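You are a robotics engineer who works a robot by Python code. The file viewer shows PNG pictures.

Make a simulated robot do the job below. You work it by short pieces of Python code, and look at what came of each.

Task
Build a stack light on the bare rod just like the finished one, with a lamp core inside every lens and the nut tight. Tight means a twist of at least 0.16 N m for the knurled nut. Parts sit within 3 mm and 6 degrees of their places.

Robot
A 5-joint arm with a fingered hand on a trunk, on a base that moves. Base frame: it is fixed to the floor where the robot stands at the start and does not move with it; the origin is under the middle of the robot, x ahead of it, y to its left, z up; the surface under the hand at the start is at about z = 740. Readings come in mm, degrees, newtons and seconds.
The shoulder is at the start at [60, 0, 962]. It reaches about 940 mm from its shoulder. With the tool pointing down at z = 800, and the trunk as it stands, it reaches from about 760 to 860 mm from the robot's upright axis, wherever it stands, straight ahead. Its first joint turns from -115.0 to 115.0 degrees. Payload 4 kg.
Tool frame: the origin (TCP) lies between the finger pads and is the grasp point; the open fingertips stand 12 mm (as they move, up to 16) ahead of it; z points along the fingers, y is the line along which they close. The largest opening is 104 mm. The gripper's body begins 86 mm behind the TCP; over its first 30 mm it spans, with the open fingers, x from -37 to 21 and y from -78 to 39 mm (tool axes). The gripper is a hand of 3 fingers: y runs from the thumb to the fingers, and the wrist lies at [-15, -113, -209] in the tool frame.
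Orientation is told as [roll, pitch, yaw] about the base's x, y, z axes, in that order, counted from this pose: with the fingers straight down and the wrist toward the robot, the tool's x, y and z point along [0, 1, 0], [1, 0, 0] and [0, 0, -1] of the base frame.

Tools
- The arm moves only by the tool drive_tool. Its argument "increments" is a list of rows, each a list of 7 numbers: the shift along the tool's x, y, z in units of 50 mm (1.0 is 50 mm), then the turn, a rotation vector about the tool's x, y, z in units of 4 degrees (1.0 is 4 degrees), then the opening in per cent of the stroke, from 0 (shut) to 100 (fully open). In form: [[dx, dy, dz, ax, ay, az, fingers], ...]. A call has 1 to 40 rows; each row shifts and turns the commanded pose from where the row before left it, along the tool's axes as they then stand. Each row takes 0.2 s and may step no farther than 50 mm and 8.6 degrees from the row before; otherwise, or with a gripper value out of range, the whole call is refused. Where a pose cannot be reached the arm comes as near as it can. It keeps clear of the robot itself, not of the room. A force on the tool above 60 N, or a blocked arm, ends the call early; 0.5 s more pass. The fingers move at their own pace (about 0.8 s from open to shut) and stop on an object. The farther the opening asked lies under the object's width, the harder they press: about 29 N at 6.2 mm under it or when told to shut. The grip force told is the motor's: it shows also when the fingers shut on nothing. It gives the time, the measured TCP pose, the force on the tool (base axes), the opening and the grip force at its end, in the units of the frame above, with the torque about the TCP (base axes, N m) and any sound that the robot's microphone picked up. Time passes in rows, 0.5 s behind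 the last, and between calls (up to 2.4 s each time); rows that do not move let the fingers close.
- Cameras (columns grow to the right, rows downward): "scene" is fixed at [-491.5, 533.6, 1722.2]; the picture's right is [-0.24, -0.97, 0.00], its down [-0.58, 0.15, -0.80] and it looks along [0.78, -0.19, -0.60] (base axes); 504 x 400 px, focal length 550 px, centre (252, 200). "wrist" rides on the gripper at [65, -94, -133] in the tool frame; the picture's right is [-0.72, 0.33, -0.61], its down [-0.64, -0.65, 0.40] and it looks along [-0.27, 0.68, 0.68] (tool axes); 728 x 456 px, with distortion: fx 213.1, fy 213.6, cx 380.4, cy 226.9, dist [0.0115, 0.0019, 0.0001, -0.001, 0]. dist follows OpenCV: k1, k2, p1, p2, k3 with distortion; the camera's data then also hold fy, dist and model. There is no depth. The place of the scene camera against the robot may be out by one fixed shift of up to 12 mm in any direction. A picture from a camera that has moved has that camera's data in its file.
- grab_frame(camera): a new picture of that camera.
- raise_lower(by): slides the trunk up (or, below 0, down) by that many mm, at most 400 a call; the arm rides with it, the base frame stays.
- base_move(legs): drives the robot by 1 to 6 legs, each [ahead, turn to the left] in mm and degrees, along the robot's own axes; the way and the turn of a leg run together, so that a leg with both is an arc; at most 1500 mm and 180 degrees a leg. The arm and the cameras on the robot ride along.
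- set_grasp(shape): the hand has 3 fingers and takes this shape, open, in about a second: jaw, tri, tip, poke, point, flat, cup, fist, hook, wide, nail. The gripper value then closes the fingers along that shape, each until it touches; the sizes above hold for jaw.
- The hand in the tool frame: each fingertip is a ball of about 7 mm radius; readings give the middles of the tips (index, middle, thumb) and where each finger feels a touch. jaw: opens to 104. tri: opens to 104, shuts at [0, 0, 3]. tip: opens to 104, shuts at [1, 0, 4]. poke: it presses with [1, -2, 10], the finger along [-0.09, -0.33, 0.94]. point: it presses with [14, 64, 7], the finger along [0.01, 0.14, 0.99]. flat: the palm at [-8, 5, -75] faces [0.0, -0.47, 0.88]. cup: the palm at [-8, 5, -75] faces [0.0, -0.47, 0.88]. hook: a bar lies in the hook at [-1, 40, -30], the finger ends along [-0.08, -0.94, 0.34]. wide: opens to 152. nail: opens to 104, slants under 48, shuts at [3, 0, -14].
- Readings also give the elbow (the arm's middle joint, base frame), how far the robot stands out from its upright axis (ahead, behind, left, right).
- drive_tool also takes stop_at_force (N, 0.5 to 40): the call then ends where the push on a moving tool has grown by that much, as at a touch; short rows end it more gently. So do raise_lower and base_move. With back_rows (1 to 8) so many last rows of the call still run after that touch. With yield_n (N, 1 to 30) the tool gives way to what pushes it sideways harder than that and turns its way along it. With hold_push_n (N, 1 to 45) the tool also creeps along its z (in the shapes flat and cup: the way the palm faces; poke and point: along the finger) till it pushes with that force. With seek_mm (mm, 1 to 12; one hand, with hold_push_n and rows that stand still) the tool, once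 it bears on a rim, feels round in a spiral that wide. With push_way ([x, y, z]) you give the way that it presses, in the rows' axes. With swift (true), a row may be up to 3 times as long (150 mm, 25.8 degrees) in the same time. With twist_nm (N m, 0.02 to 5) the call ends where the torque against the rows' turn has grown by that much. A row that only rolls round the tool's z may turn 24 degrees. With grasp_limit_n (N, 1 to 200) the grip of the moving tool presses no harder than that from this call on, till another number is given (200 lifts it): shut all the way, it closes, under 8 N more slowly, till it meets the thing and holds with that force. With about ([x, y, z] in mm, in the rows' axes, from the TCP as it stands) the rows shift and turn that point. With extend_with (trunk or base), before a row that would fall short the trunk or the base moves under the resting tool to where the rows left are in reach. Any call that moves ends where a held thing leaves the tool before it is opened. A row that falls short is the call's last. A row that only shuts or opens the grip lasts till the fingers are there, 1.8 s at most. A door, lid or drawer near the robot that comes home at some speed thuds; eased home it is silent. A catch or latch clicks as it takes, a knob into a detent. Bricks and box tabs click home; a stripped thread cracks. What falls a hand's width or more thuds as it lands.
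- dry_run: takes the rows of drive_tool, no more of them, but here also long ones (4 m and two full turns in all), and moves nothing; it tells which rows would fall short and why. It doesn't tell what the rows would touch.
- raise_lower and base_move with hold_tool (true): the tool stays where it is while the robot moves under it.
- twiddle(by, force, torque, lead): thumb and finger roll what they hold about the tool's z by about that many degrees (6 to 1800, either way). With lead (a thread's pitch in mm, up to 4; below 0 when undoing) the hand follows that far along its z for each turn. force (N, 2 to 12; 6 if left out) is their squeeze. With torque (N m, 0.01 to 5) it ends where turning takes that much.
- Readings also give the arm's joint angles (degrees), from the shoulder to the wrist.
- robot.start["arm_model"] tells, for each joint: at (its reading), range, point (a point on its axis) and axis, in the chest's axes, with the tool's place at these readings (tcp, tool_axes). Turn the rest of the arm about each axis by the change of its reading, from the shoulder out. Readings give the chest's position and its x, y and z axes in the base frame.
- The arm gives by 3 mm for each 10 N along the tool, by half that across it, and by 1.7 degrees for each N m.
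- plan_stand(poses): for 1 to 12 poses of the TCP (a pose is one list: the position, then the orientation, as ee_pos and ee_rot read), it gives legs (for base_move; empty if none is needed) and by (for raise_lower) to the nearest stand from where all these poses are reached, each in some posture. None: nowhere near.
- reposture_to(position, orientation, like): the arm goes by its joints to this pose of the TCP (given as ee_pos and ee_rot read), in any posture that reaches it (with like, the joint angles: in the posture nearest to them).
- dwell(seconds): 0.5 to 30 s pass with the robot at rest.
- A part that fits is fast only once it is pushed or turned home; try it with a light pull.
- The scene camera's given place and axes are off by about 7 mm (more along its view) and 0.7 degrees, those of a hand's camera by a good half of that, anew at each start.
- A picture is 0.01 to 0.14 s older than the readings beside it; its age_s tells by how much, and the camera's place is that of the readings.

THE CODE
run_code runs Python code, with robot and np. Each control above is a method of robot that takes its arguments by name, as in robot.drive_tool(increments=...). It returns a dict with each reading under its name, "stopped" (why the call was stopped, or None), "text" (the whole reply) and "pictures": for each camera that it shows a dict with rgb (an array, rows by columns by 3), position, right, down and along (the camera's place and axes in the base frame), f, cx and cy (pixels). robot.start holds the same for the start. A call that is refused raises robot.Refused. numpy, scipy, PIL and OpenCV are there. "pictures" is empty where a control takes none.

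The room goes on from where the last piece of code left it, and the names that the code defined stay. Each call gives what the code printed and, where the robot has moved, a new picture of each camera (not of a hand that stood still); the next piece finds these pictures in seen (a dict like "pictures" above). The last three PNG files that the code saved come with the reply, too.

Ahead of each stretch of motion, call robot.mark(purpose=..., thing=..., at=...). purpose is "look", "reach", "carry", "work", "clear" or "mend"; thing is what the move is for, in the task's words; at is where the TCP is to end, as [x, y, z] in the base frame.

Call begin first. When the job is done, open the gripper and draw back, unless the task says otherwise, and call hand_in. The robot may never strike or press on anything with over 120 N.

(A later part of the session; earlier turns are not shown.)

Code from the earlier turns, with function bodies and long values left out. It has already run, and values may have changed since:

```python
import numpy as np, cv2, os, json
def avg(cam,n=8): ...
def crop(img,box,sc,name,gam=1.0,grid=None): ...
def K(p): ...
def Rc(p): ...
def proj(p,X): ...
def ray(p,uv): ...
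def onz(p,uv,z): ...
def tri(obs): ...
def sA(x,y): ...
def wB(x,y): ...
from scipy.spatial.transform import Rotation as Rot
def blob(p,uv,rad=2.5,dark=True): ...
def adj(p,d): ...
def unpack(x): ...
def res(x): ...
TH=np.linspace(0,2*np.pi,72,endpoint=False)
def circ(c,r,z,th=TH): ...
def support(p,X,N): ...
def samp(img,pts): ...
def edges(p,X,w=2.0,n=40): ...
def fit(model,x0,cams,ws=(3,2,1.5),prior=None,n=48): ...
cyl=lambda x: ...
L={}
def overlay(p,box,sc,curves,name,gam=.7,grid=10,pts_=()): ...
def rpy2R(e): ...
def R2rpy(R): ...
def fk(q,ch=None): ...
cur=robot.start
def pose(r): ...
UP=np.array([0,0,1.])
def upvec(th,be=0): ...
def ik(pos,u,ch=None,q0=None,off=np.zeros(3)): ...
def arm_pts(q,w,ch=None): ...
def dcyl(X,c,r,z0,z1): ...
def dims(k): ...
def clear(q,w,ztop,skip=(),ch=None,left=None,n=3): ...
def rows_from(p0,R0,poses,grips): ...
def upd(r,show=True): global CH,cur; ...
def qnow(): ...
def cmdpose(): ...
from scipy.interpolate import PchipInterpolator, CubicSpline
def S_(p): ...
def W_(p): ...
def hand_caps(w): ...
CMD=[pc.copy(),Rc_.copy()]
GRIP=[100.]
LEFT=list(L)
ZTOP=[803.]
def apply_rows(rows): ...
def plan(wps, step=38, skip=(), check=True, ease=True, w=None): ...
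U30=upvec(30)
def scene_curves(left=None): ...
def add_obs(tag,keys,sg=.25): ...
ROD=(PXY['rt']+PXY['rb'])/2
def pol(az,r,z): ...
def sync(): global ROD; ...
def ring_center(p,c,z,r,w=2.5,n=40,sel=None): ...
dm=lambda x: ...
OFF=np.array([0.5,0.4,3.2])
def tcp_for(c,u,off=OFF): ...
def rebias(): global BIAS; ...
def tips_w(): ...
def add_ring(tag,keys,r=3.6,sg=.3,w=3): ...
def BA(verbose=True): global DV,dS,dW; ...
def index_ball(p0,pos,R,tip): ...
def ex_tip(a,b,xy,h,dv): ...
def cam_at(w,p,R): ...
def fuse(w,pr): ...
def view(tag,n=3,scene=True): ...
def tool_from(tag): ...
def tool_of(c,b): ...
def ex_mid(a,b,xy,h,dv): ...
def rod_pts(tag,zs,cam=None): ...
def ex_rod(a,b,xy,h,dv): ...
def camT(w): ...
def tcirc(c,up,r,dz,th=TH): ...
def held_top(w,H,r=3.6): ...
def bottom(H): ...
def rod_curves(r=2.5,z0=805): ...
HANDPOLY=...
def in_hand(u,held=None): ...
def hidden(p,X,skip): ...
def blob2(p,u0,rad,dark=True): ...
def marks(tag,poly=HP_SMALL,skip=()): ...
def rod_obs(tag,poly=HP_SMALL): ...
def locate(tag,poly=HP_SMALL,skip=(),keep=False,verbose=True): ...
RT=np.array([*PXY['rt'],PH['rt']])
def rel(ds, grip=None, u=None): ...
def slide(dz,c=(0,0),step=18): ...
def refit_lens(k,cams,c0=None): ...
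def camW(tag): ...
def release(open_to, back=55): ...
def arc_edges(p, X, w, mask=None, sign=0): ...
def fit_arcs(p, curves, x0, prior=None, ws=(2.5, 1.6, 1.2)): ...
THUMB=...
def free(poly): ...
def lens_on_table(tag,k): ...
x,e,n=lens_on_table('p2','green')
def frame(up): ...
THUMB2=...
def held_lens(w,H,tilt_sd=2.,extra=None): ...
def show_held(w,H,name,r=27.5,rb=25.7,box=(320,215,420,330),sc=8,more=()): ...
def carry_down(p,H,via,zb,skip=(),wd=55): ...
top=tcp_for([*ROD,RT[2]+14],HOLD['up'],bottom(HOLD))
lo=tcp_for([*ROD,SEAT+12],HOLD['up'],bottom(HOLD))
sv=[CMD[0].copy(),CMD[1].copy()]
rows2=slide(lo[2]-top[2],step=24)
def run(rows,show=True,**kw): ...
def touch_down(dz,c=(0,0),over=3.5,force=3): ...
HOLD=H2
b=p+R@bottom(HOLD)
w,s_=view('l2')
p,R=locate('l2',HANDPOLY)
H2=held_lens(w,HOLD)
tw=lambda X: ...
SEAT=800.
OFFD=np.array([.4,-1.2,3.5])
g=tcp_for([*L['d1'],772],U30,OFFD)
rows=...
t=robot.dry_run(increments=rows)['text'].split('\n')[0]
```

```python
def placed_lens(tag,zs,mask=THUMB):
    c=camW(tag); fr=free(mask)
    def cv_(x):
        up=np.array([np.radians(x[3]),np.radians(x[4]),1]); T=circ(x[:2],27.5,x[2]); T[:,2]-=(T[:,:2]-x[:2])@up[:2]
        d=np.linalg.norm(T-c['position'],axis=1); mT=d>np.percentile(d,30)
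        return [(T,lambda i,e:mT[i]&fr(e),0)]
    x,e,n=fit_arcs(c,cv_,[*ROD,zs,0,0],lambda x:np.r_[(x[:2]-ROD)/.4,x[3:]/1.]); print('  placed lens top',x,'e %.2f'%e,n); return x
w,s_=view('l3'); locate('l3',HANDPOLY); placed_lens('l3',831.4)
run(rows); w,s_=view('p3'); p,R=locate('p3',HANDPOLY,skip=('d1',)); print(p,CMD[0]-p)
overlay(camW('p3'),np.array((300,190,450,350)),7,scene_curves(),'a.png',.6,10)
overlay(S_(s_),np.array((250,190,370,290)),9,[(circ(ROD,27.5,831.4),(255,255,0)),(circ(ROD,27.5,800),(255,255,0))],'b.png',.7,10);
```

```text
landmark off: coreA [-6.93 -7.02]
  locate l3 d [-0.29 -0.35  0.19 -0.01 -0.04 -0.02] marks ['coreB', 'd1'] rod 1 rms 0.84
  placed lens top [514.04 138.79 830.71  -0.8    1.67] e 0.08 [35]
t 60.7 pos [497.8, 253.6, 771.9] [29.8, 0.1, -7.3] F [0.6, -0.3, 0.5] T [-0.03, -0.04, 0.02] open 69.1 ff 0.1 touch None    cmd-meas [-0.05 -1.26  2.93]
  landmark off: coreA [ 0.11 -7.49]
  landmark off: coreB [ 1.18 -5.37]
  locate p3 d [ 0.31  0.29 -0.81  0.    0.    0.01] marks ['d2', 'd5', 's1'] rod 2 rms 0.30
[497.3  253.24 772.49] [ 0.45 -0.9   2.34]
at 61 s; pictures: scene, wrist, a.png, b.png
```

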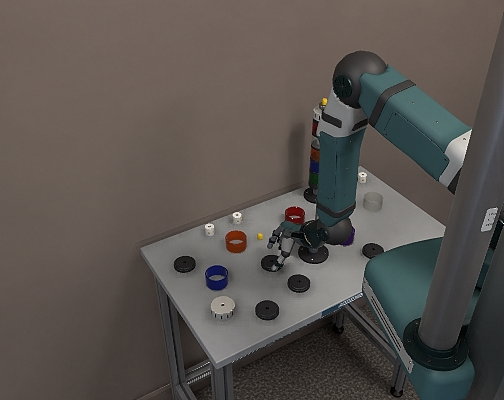

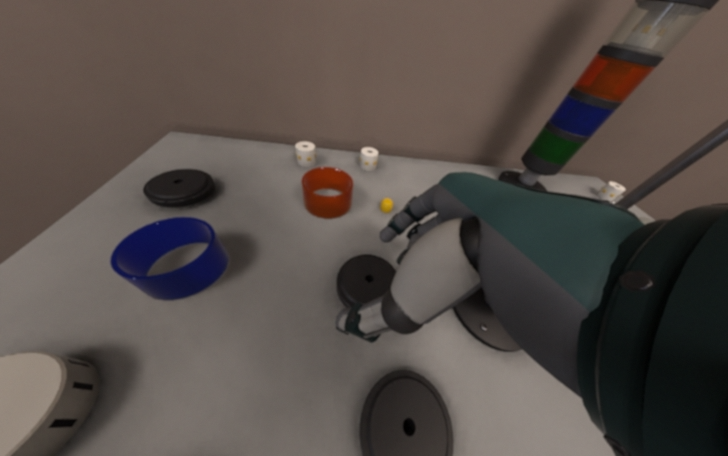

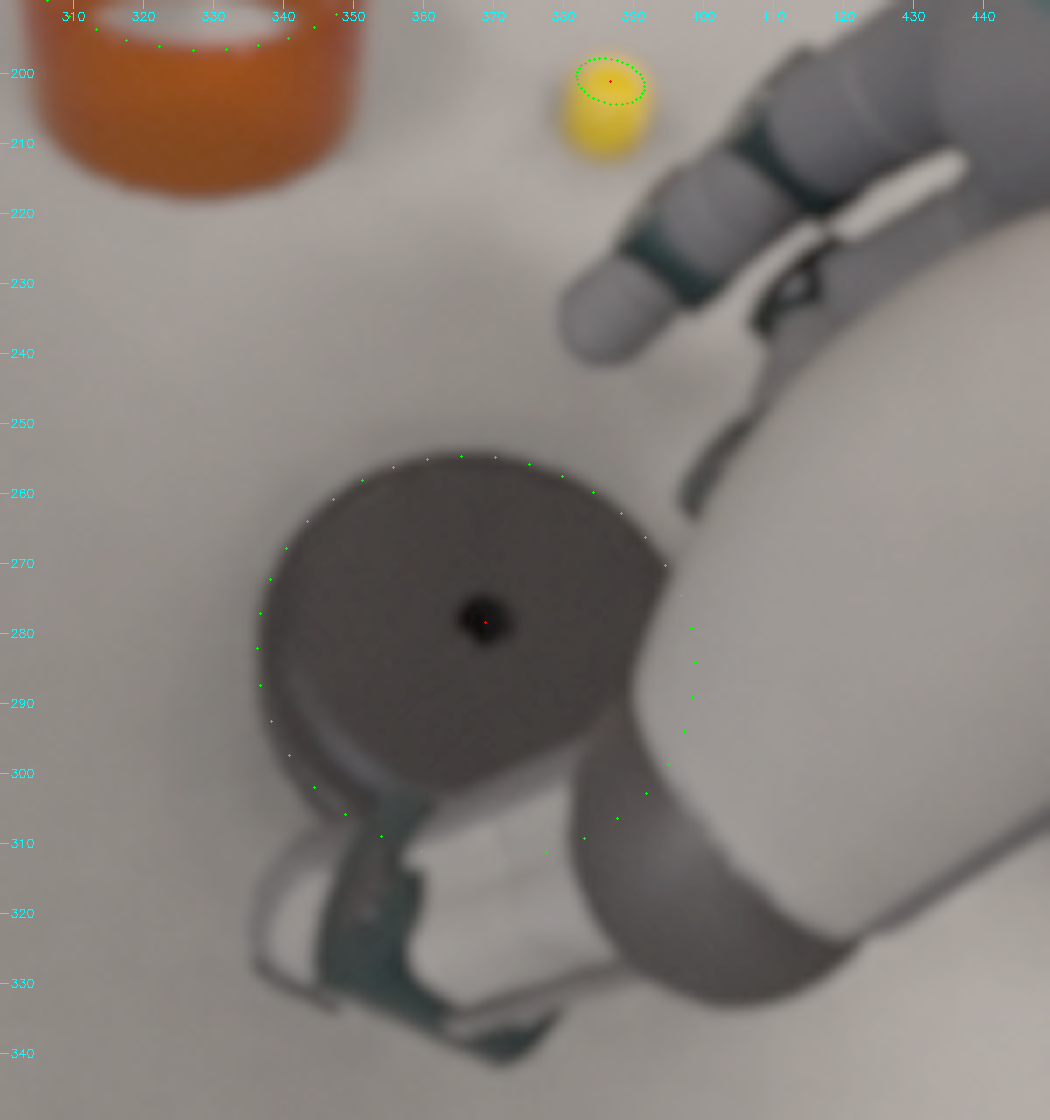

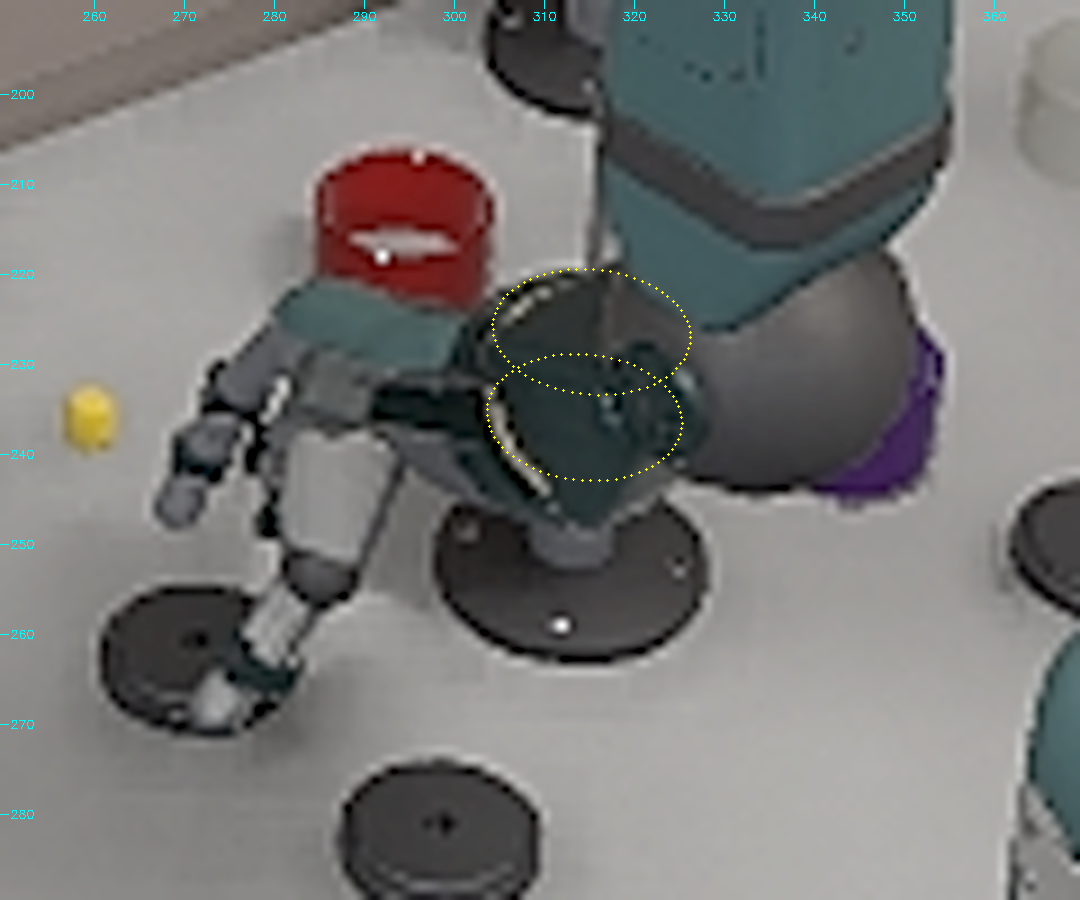

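```python
def hole_on_table(tag,k,z,r=3.6,c0=None):
    c=camW(tag); u0=proj(c,[*(L[k] if c0 is None else c0),z])[0]; ub=blob2(c,u0,7)
    x,e,u=ring_center(c,onz(c,ub,z),z,r,2.); print('  hole',k,x,'moved',x[:2]-L[k],'e %.2f'%e); return x[:2]
c=hole_on_table('p3','d1',754.5)
BIAS=CMD[0]-p
g=tcp_for([*c,747.5],U30,OFFD); d=g-p; print(g,d)
touch_down(-d[2],d[:2],over=4,force=2)
w,s_=view('t3',scene=False); p,R=locate('t3',HANDPOLY,skip=('d1',)); print(p,CMD[0]-p, np.array(cur['fingertips'])@R.T+p)
c2=hole_on_table('t3','d1',754.5); print('in tool',R.T@(np.array([*c2,747.5])-p))
crop(w['rgb'],(310,200,430,340),8,'a.png',.6,10);
```

```text
hole d1 [497.93 254.94   3.34] moved [0.09 0.06] e 0.07
[498.84 252.7  750.33] [  1.54  -0.54 -22.16]
t 63.1 pos [499.5, 251.8, 752.3] [29.6, 0.1, -7.5] F [-0.1, 0.2, 0.4] T [0.04, 0.07, -0.03] open 69.9 ff 0.1 touch [None, None, [-4.9, -46.5, 11.6]] | STOP: stopped in row 9: the force on the tool changed by as much as was aske  cmd-meas [-0.35 -0.08 -1.08]
  landmark off: coreA [-1.14 -9.35]
  landmark off: coreB [ 0.67 -8.18]
  locate t3 d [ 0.24  0.86  0.22  0.01 -0.04 -0.03] marks ['d2', 'd5'] rod 1 rms 0.46
[498.82 251.53 752.17] [ 0.34  0.19 -0.95] [[540.   248.66 749.24]
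 [491.17 221.05 788.83]
 [457.41 258.   750.1 ]]
  hole d1 [498.31 254.63   3.48] moved [ 0.47 -0.24] e 0.08
in tool [ 0.3  -0.91  5.55]
at 63 s; pictures: scene, wrist, a.png
```

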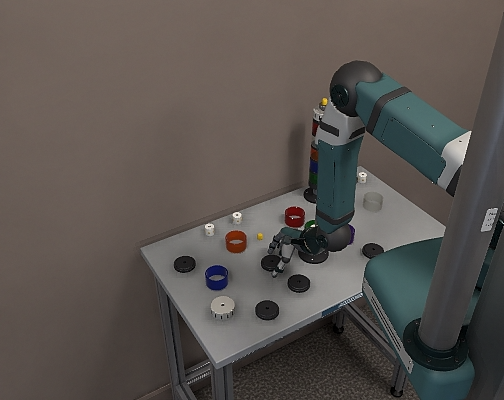

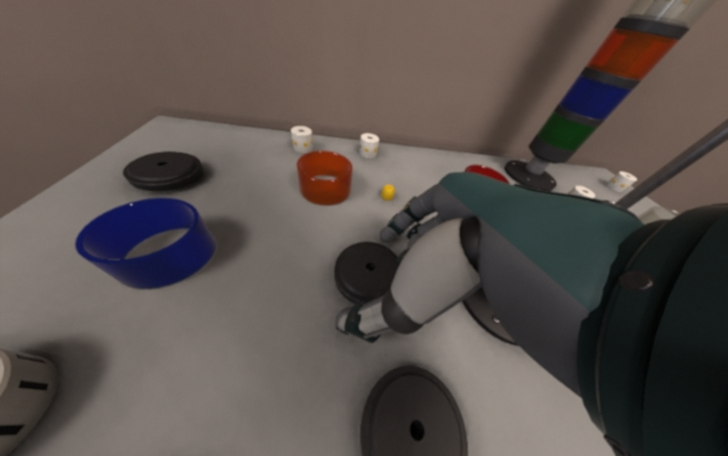

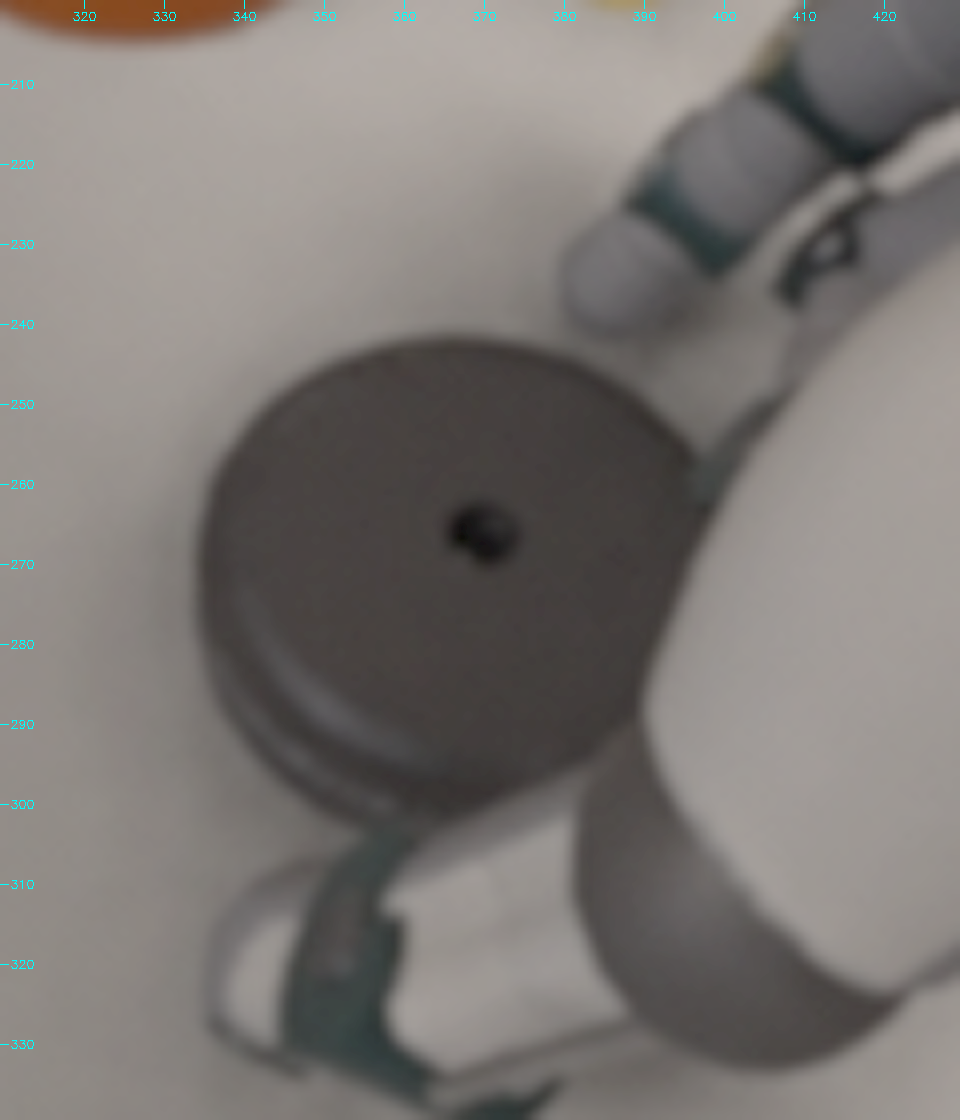

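```python
run([[0,0,0,0,0,0,0]],grasp_limit_n=14)
w,s_=view('g3',scene=False); p,R=locate('g3',HANDPOLY,skip=('d1',)); print(p,CMD[0]-p, cur['fingertips'])
c2=hole_on_table('g3','d1',754.3,c0=c-R[:2,1]*1.5); print('in tool',R.T@(np.array([*c2,747.5])-p))
HOLD=dict(top=R.T@(np.array([*c2,754.3])-p),up=R.T@UP,h=14.)
def show_disc(w,H,name,more=(),sc=8):
    t,up=H['top'],H['up']
    return overlay(camT(w),np.array((320,225,420,325)),sc,[(tcirc(t,up,23.3,0),(0,255,0)),(tcirc(t,up,27.5,-4),(0,255,255)),(tcirc(t,up,27.5,-10),(255,255,0)),(tcirc(t,up,3.6,0,TH[::4]),(255,0,0))]+list(more),name,.5,10)
show_disc(w,HOLD,'a.png');
```

```text
t 64.4 pos [499.4, 251.5, 752.5] [29.6, 0.1, -7.5] F [-0.4, 0.1, 1.0] T [-0.01, 0.1, -0.02] open 50.3 ff 13.7 touch [[0.7, 23.3, 4.4], None, [-1.3, -33.1, 4.4]]   ['mean force: [-0.47, 0.51, 1.17]'] cmd-meas [-0.25  0.22 -1.28]
  landmark off: coreA [-0.54 -9.2 ]
  landmark off: coreB [ 1.02 -7.95]
  locate g3 d [ 0.29  0.79  0.29  0.   -0.05 -0.03] marks ['d2', 'd5'] rod 1 rms 0.49
[498.79 251.22 752.34] [ 0.36  0.5  -1.12] [[-0.6, 29.6, 3.3], [-9.2, -4.0, -49.0], [0.8, -35.6, 3.0]]
  hole d1 [495.74 254.74   3.6 ] moved [-2.1  -0.13] e 0.06
in tool [ 0.29 -3.49  5.74]
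at 64 s; pictures: scene, wrist, a.png
```

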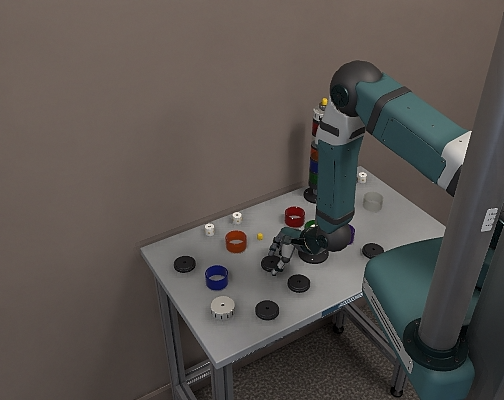

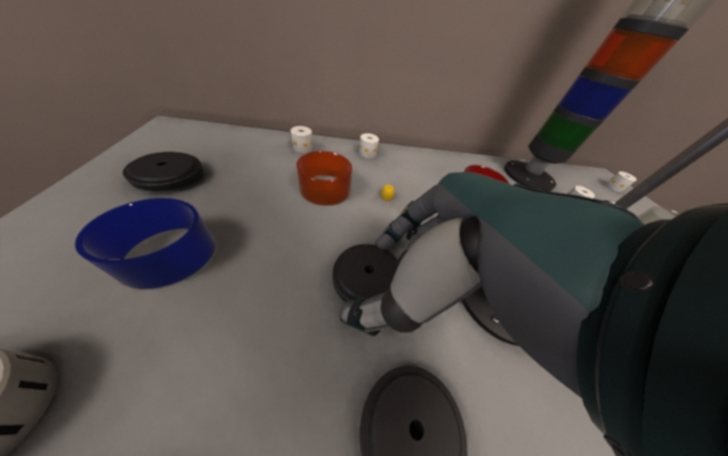

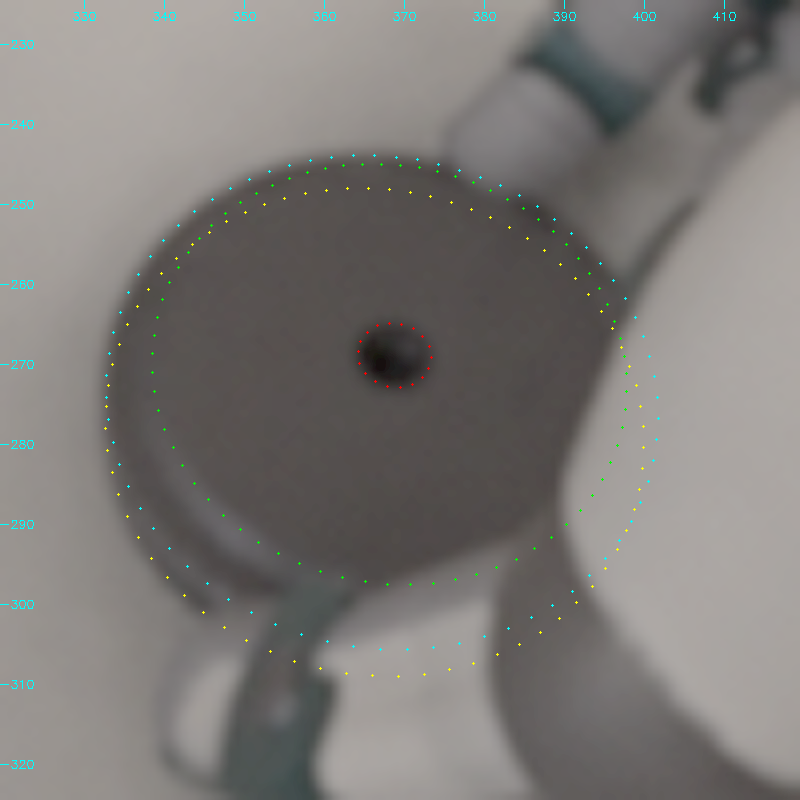

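```python
LEFT.remove('d1')
RT[2]=1049.6
robot.mark(purpose='carry',thing='black disc',at=[*map(float,tcp_for([*ROD,827.5],HOLD['up'],bottom(HOLD)))])
BIAS=np.array([-.8,-.6,.3])
g=tcp_for(RT+[0,0,6],HOLD['up'],bottom(HOLD))
rows=plan([(p+[0,2,25],HOLD['up'],None),(p+[2,4,200],None,None),(g+[-4,62,22],None,None),(g+[0,6,17],None,None),(g,None,None)],w=55)
t=robot.dry_run(increments=rows)['text'].split('\n')[0]; print(len(rows),t)
def held_disc(w,H,tilt_sd=4.):
    c=camT(w); up0=H['up']; e1,e2=frame(up0); fr=free(THUMB2); mid0=H['top']-up0*4.5
    def get(x):
        up=up0+e1*np.radians(x[3])+e2*np.radians(x[4]); up/=np.linalg.norm(up)
        return mid0+e1*x[0]+e2*x[1]+up0*x[2]+up*4.5,up
    t0,r0,e0=held_top(w,H); uh=proj(c,t0)[0]
    def cv_(x):
        t,up=get(x); T=tcirc(t,up,27.4,-4.3); B=tcirc(t,up,27.4,-10.3); uT=proj(c,T); uB=proj(c,B); ce=proj(c,t-up*7)[0]
        nT=(uT-ce)/np.linalg.norm(uT-ce,axis=1)[:,None]; outT=((uT-uB)*nT).sum(1)
        return [(T,lambda i,e:(outT[i]>.3)&fr(e),0),(B,lambda i,e:(outT[i]<-.3)&fr(e),0)]
    x,e,n=fit_arcs(c,cv_,[(t0-H['top'])@e1,(t0-H['top'])@e2,0,0,0],lambda x:np.r_[x[0]/3,x[1]/3,x[2]/.3,x[3]/tilt_sd,x[4]/1.,(proj(c,get(x)[0])[0]-uh)/.15])
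    t,up=get(x); print('  held disc',x,'e %.2f'%e,n); return dict(H,top=t,up=up)
print(held_disc(w,HOLD))
if t.startswith('every'):
    run(rows); w,s_=view('d3a'); p,R=locate('d3a',HANDPOLY); print(p,CMD[0]-p)
    H2=held_disc(w,HOLD); print('bottom-tip',p+R@bottom(H2)-RT,'axis',R@H2['up'])
    tw=lambda X:(X-p)@R
    show_disc(w,H2,'a.png'); crop(s_['rgb'],(300,125,350,175),16,'b.png',.8,10)
```

```text
rows 14 ikerr 0.00 clear [(10, 'stack', 'palm', 0), (24, 'rod', 'th', 13), (30, 'd2', 'th', 0), (100, 'orange', 'f1', 3)]
14 every row is in reach
  held disc [ 0.19 -1.51  2.48 -0.32 -1.21] e 0.08 [30, 7]
{'top': array([ 4.73, -5.09, -2.4 ]), 'up': array([ 0.5 , -0.02, -0.87]), 'h': 14.0}
t 67.7 pos [515.6, 134.2, 1068.5] [29.7, 0.1, -21.2] F [0.0, 1.0, -0.5] T [0.01, 0.02, 0.02] open 48.2 ff 13.5 touch [[1.7, 25.5, 4.3], None, [-0.4, -29.2, 2.2]]    cmd-meas [ 0.2  -1.1  -0.56]
  locate d3a d [ 0.07  0.    0.44 -0.02 -0.03  0.01] marks ['coreA', 'coreB', 'd2', 'd3', 'd5', 's1'] rod 0 rms 0.31
[ 516.    133.95 1068.33] [-0.2  -0.84 -0.38]
  held disc [-0.33  0.38  0.89  0.02 -1.66] e 0.08 [27, 4]
bottom-tip [0.12 0.33 7.58] axis [-0.03  0.01  1.  ]
at 68 s; pictures: scene, wrist, a.png, b.png
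```

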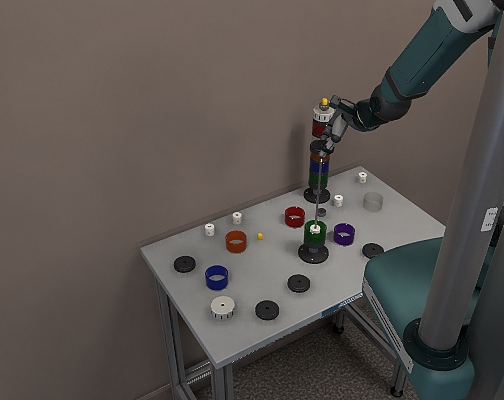

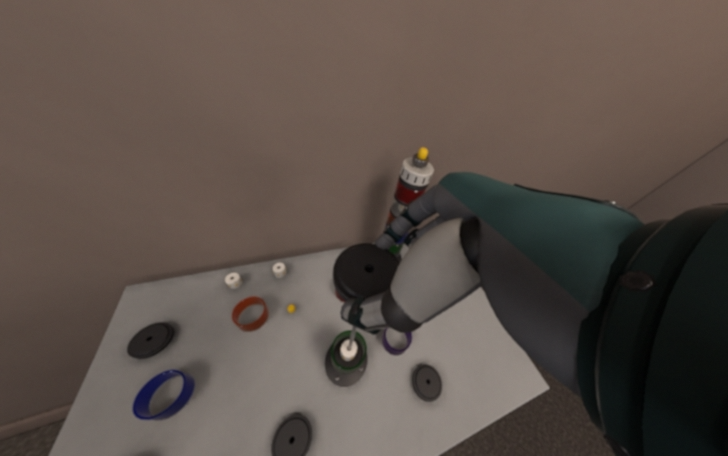

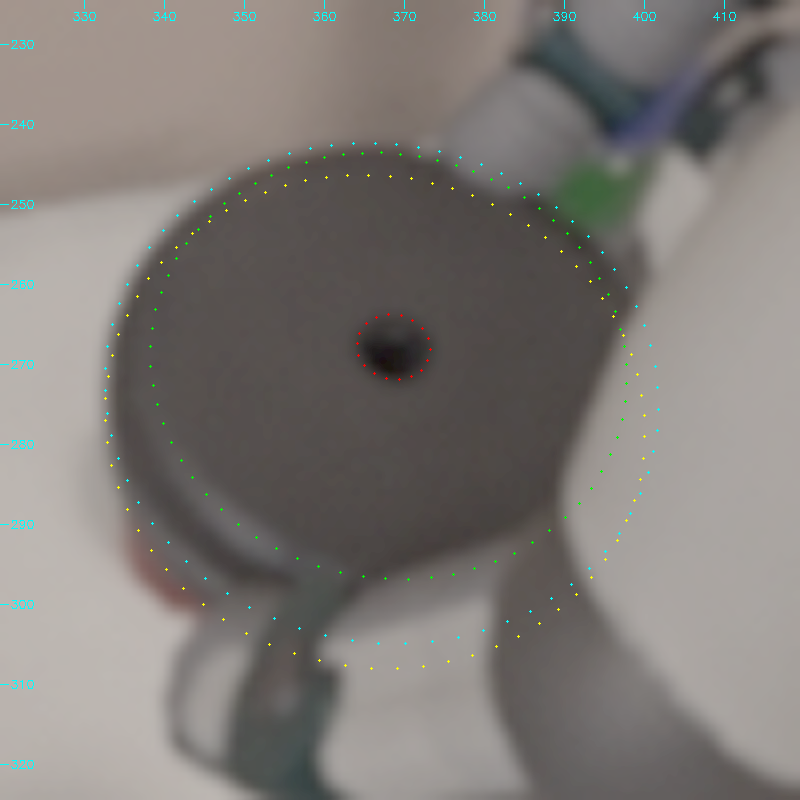

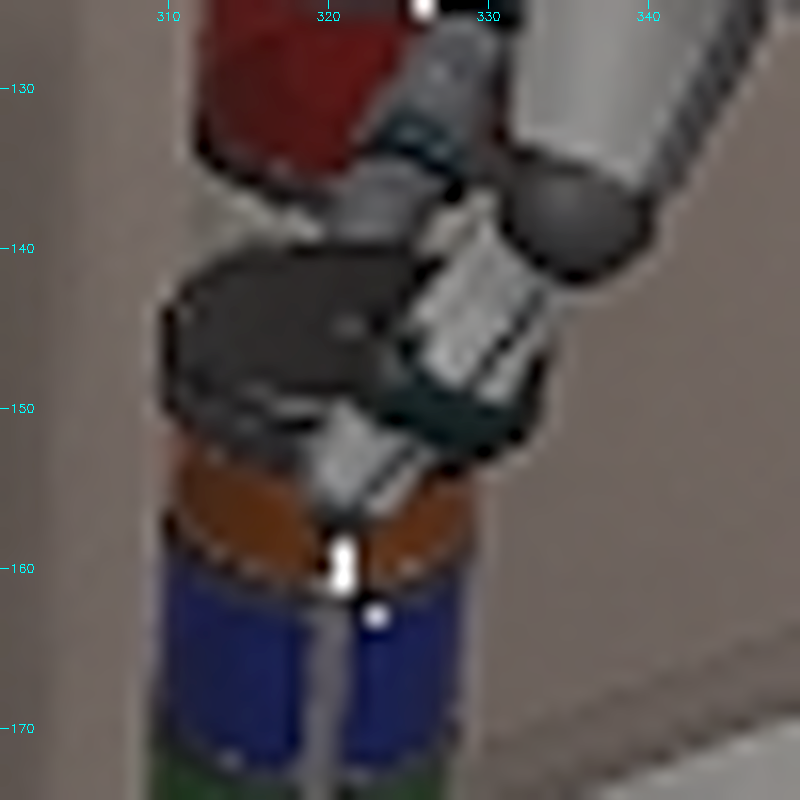

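```python
HOLD['top']=held_top(w,HOLD)[0]; print(HOLD['top'],cur['fingertips'])
e=p+R@bottom(HOLD)-RT; print(e)
BIAS=CMD[0]-p
def thread(e,depth,force=3):
    c=np.array([-e[0],-e[1],0]); zs=[min(1.5,e[2]/2)]
    while zs[-1]<e[2]+depth: zs.append(zs[-1]+(2.5 if zs[-1]<e[2]+1 else 5))
    return run(rel([c-[0,0,z] for z in zs]),stop_at_force=force)
r=thread(e,14)
w,s_=view('d3b'); p,R=locate('d3b',HANDPOLY); print(p,CMD[0]-p,'bottom-tip',p+R@bottom(HOLD)-RT)
tw=lambda X:(X-p)@R
show_disc(w,HOLD,'a.png',more=[(tw(circ(ROD,2.5,RT[2],TH[::4])),(255,0,255))]);
```

```text
[ 3.93 -2.68 -0.01] [[-0.6, 29.6, 3.3], [-8.9, -3.0, -57.5], [0.0, -35.4, 3.1]]
[0.27 0.26 6.69]
t 69.4 pos [517.3, 133.6, 1045.3] [29.7, 0.2, -21.2] F [0.6, 0.2, -0.1] T [0.04, -0.03, 0.03] open 48.0 ff 14.0 touch [[1.0, 25.5, 3.7], None, [-0.2, -29.6, 1.7]]    cmd-meas [-1.78 -0.76 -1.36]
  locate d3b d [ 0.11  0.28  0.19  0.02 -0.05 -0.  ] marks ['coreA', 'coreB', 'd2', 'd3', 'd5', 's1'] rod 0 rms 0.45
[ 516.04  133.32 1044.09] [-0.52 -0.48 -0.15] bottom-tip [  0.3   -0.35 -17.54]
at 69 s; pictures: scene, wrist, a.png
```

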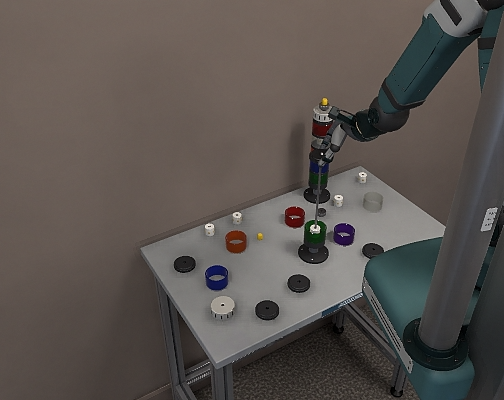

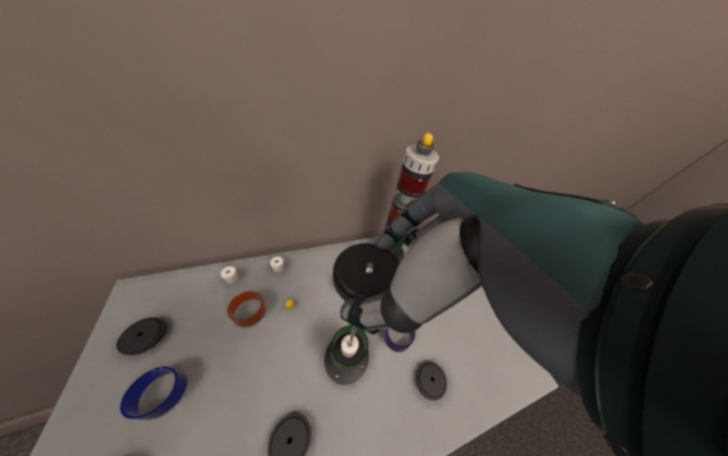

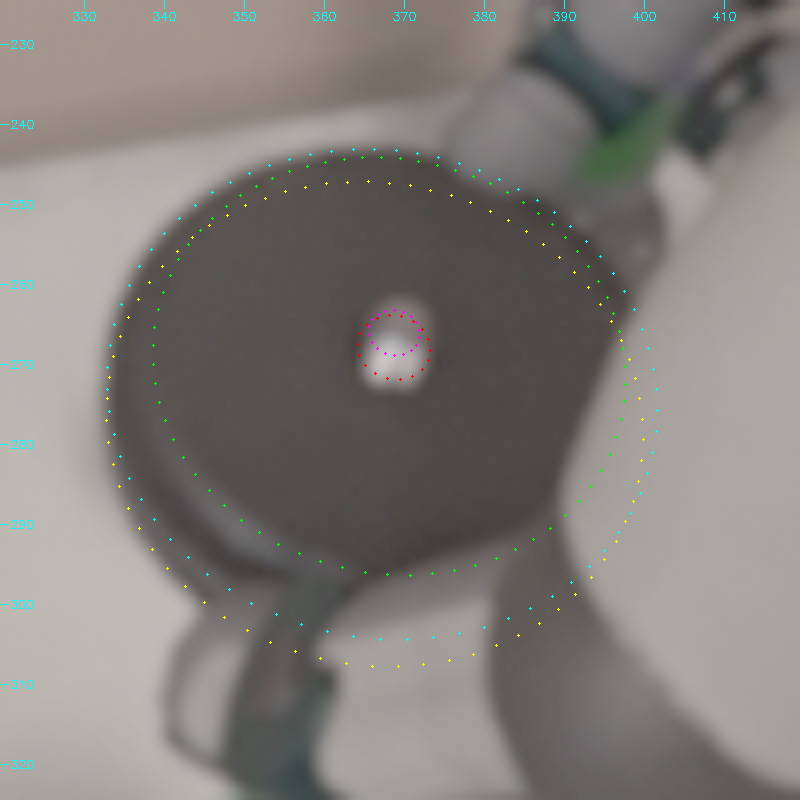

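```python
def seat(p,R,H,zseat,c=None,gap=9,force=3):
    global BIAS
    BIAS=CMD[0]-p; b=p+R@bottom(H); c=(ROD-b[:2])+[-.4,0] if c is None else c
    if b[2]-zseat>gap+4:
        run(slide(zseat+gap-b[2],c,20),show=False); print('  slid',cur['ee_pos'],cur['force'])
        return touch_down(gap,over=5,force=force)
    return touch_down(b[2]-zseat,c,over=5,force=force)
seat(p,R,HOLD,827.2)
w,s_=view('d3c'); p,R=locate('d3c',HANDPOLY); print(p,CMD[0]-p,'bottom',p+R@bottom(HOLD))
show_disc(w,HOLD,'a.png'); overlay(S_(s_),np.array((285,190,350,270)),12,[(circ(ROD,27.5,831.2),(255,255,0)),(circ(ROD,27.5,837.2),(0,255,255))],'b.png',.6,10);
```

```text
slid [514.7, 132.6, 847.6] [2.7, 0.4, 0.6]
t 73.9 pos [514.8, 133.1, 839.7] [29.7, 0.0, -21.2] F [0.4, 0.4, 1.8] T [-0.02, -0.05, 0.0] open 48.0 ff 13.4 touch [[0.8, 24.6, 3.9], None, [0.5, -30.2, 1.3]] | STOP: stopped in row 6: the force on the tool changed by as much as was aske  cmd-meas [-0.24  0.25  0.54]
  locate d3c d [-0.61  0.2   0.05  0.04 -0.05  0.01] marks ['coreA', 'coreB', 'd3'] rod 2 rms 0.34
[514.64 133.24 839.81] [-0.08  0.11  0.43] bottom [513.39 137.39 827.76]
at 74 s; pictures: scene, wrist, a.png, b.png
```

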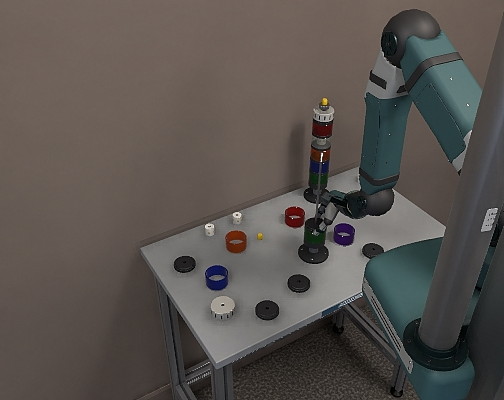

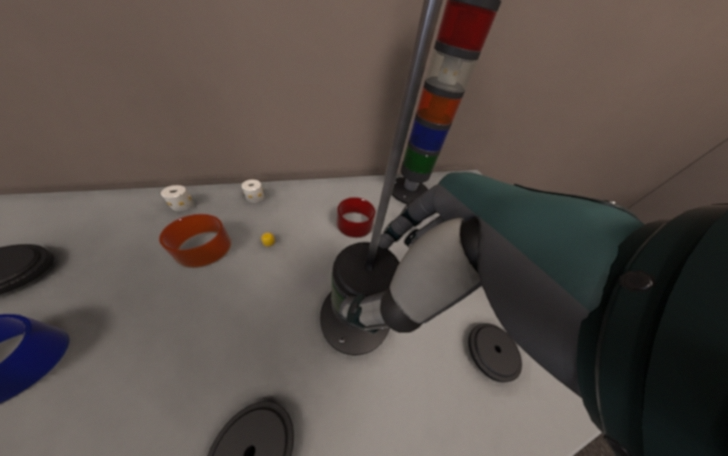

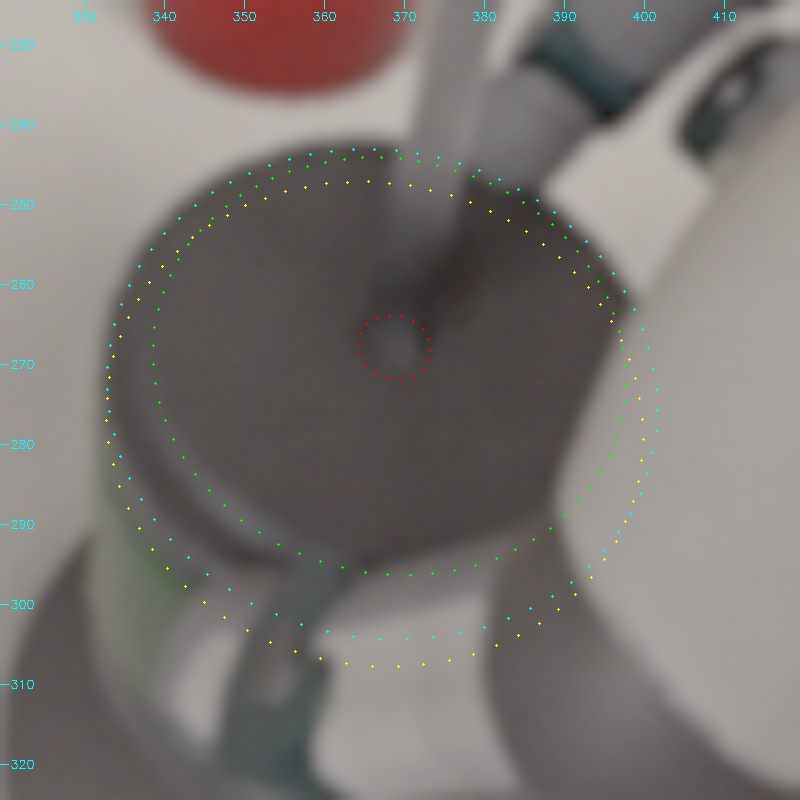

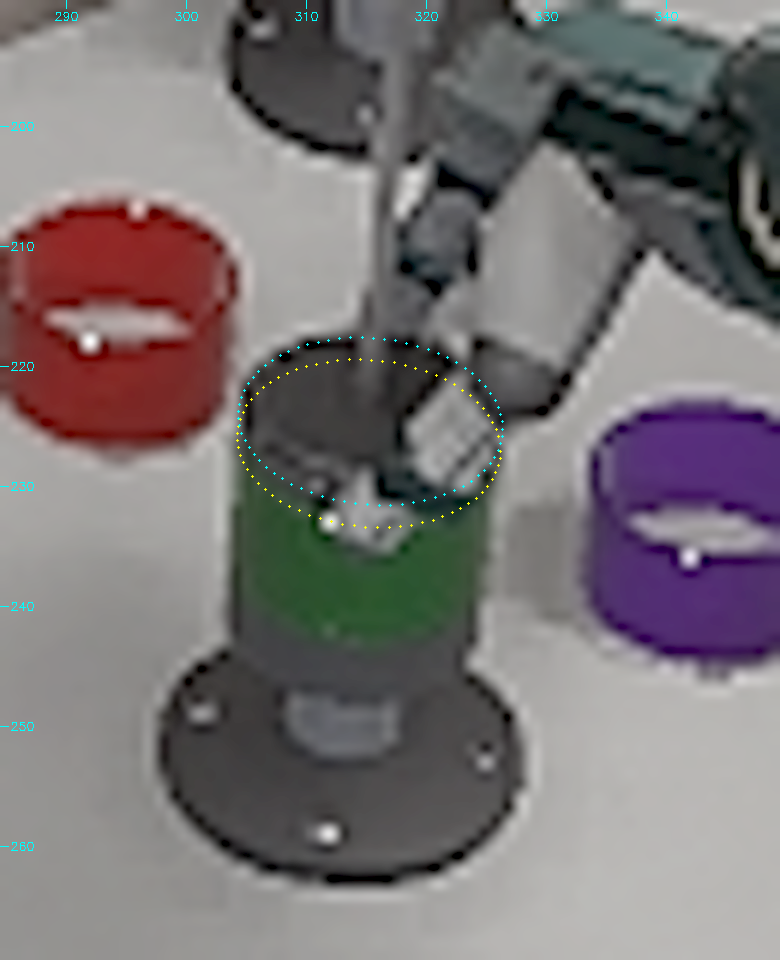

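```python
ZTOP[0]=842
robot.mark(purpose='clear',thing='black disc',at=[*map(float,p-R[:,2]*32)])
run(release(66),show=False); print(cur['opening'],cur['force'])
UM=upvec(-36)
g=tcp_for([*L['coreB'],779],UM)
BIAS=np.array([-.3,-.6,1.])
for k in ['coreB']:
    q,e=ik([*L[k],755],UM,None,None,OFF); print(q,clear(q,40,842,(k,),None,LEFT,5))
rows=plan([(p-R[:,2]*30,U30,66),(pol(12,412,868),U30,52),(pol(21,395,862),upvec(22),42),(pol(31,450,850),upvec(0),38),(pol(29.5,580,835),upvec(-26),38),(g+[-18,-2,24],UM,38),(g,UM,38)])
t=robot.dry_run(increments=rows)['text'].split('\n')[0]; print(t)
```

```text
t 75.0 pos [514.8, 133.3, 839.4] [29.7, 0.1, -21.2] F [-1.0, 0.4, -0.8] T [0.01, 0.0, 0.03] open 69.3 ff 0.0 touch None   ['mean force: [0.33, 0.1, 0.57]'] cmd-meas [-0.24  0.05  0.84]
69.3 [-1.0, 0.4, -0.8]
[-27.13  77.05  74.55 -21.35 -50.37] [(27, 'wall', 'f1'), (28, 'rod', 'fore'), (29, 'coreA', 'f1'), (35, 'orange', 'th'), (46, 'cap', 'th')]
rows 31 ikerr 0.00 clear [(4, 'stack', 'th', 0), (13, 'coreB', 'f1', 30), (24, 'rod', 'f2', 0), (27, 'wall', 'f1', 30)]
every row is in reach
at 75 s; pictures: scene, wrist
```

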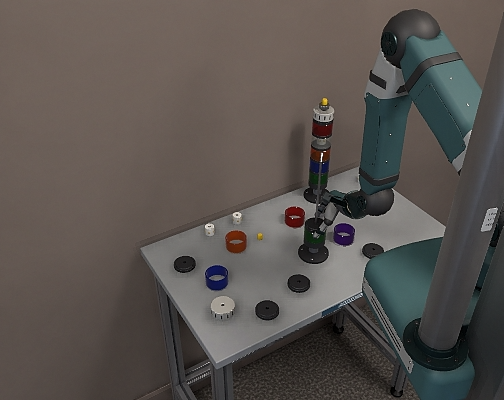

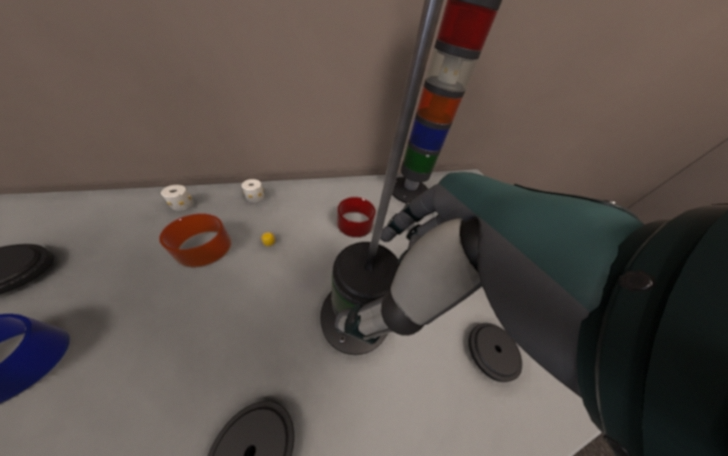

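```python
def plan(wps,step=38,skip=(),check=True,ease=True,w=None,rstep=7.2):
    P=[CMD[0]-BIAS]; Uu=[CMD[1].T@UP]; G=[GRIP[0]]
    for p,u,g in wps: P.append(np.array(p,float)); Uu.append(Uu[-1] if u is None else np.array(u,float)); G.append(G[-1] if g is None else g)
    P=np.array(P);Uu=np.array(Uu);G=np.array(G,float)
    seg=np.maximum(np.linalg.norm(np.diff(P,axis=0),axis=1),np.linalg.norm(np.diff(Uu,axis=0),axis=1)*300)+1e-3
    s=np.r_[0,np.cumsum(seg)]; f=PchipInterpolator(s,np.c_[P,Uu,G])
    ss=np.linspace(0,s[-1],max(6,int(s[-1]/12))); Y=f(ss); q=qnow(); Rs=[]; Q=[]; emax=0
    for y in Y:
        q,e=ik(y[:3],y[3:6]/np.linalg.norm(y[3:6]),None,q); emax=max(emax,e); Q.append(q); Rs.append(fk(q)[1])
    if check:
        cl=sorted(sum([[c+(round(float(t/s[-1]),2),) for c in clear(q,(w if w is not None else y[6]*1.04),ZTOP[0],skip,None,LEFT,3)] for t,q,y in zip(ss,Q,Y)],[]))
        seen_=set(); out=[]
        for c in cl:
            if c[1] not in seen_: seen_.add(c[1]); out.append(c)
    da=np.array([np.degrees(Rot.from_matrix(a.T@b).magnitude()) for a,b in zip(Rs[:-1],Rs[1:])])
    m=np.r_[0,np.cumsum(np.maximum(np.linalg.norm(np.diff(Y[:,:3],axis=0),axis=1)/step,da/rstep)+1e-6)]
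    n=max(1,int(np.ceil(m[-1]))+(2 if ease and m[-1]>1 else 0))
    while True:
        v=np.ones(n)
        if ease and n>=4: v[0]=v[-1]=.3; v[1]=v[-2]=.7
        elif ease and n==3: v[0]=v[-1]=.6
        Y=f(np.interp(np.cumsum(v)/v.sum()*m[-1],m,ss)); q=qnow(); poses=[]
        for y in Y:
            q,e=ik(y[:3],y[3:6]/np.linalg.norm(y[3:6]),None,q); poses.append((y[:3]+BIAS,fk(q)[1]))
        rows=rows_from(CMD[0],CMD[1],poses,np.clip(Y[:,6],0,100)); a=np.array(rows)
        if np.linalg.norm(a[:,:3],axis=1).max()<.98 and np.linalg.norm(a[:,3:6],axis=1).max()<2.1: break
        n+=1
    global LASTCLEAR,LASTERR
    LASTERR=emax
    if check: LASTCLEAR=out; print('rows',n,'ikerr %.2f'%emax,'clear',out[:4])
    return rows
def ok(rows):
    t=robot.dry_run(increments=rows)['text'].split('\n')[0]
    if not t.startswith('every'): print(t)
    return t.startswith('every') and LASTERR<.5
robot.mark(purpose='reach',thing='lamp core',at=[*map(float,tcp_for([*L['coreB'],755],UM))])
rows=plan([(p-R[:,2]*30,U30,66),(pol(12,412,868),U30,52),(pol(21,395,862),upvec(22),42),(pol(31,450,850),upvec(0),38),(pol(29.5,580,835),upvec(-26),38),(g+[-18,-2,24],UM,38),(g,UM,38)])
if ok(rows) and LASTCLEAR[0][0]>1:
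    run(rows); w,s_=view('p4'); p,R=locate('p4',HANDPOLY,skip=('coreB',)); print(p,CMD[0]-p)
    overlay(camW('p4'),np.array((300,200,450,350)),7,scene_curves(),'a.png',.8,10); crop(s_['rgb'],(190,120,380,270),6,'b.png',.7,10)
```

```text
rows 23 ikerr 0.00 clear [(4, 'stack', 'th', 0.0), (13, 'coreB', 'f1', 1.0), (21, 'rod', 'f2', 0.0), (27, 'wall', 'f1', 1.0)]
t 80.0 pos [689.1, 303.5, 783.5] [-36.1, -0.2, 65.0] F [0.8, -0.4, 1.0] T [0.01, 0.02, 0.0] open 39.7 ff 0.0 touch None    cmd-meas [-0.34  0.07 -0.62]
  locate p4 d [-0.32  0.17  0.02  0.01  0.01  0.  ] marks ['coreA'] rod 0 rms 0.25
[689.51 303.46 783.24] [-0.75  0.12 -0.35]
at 80 s; pictures: scene, wrist, a.png, b.png
```

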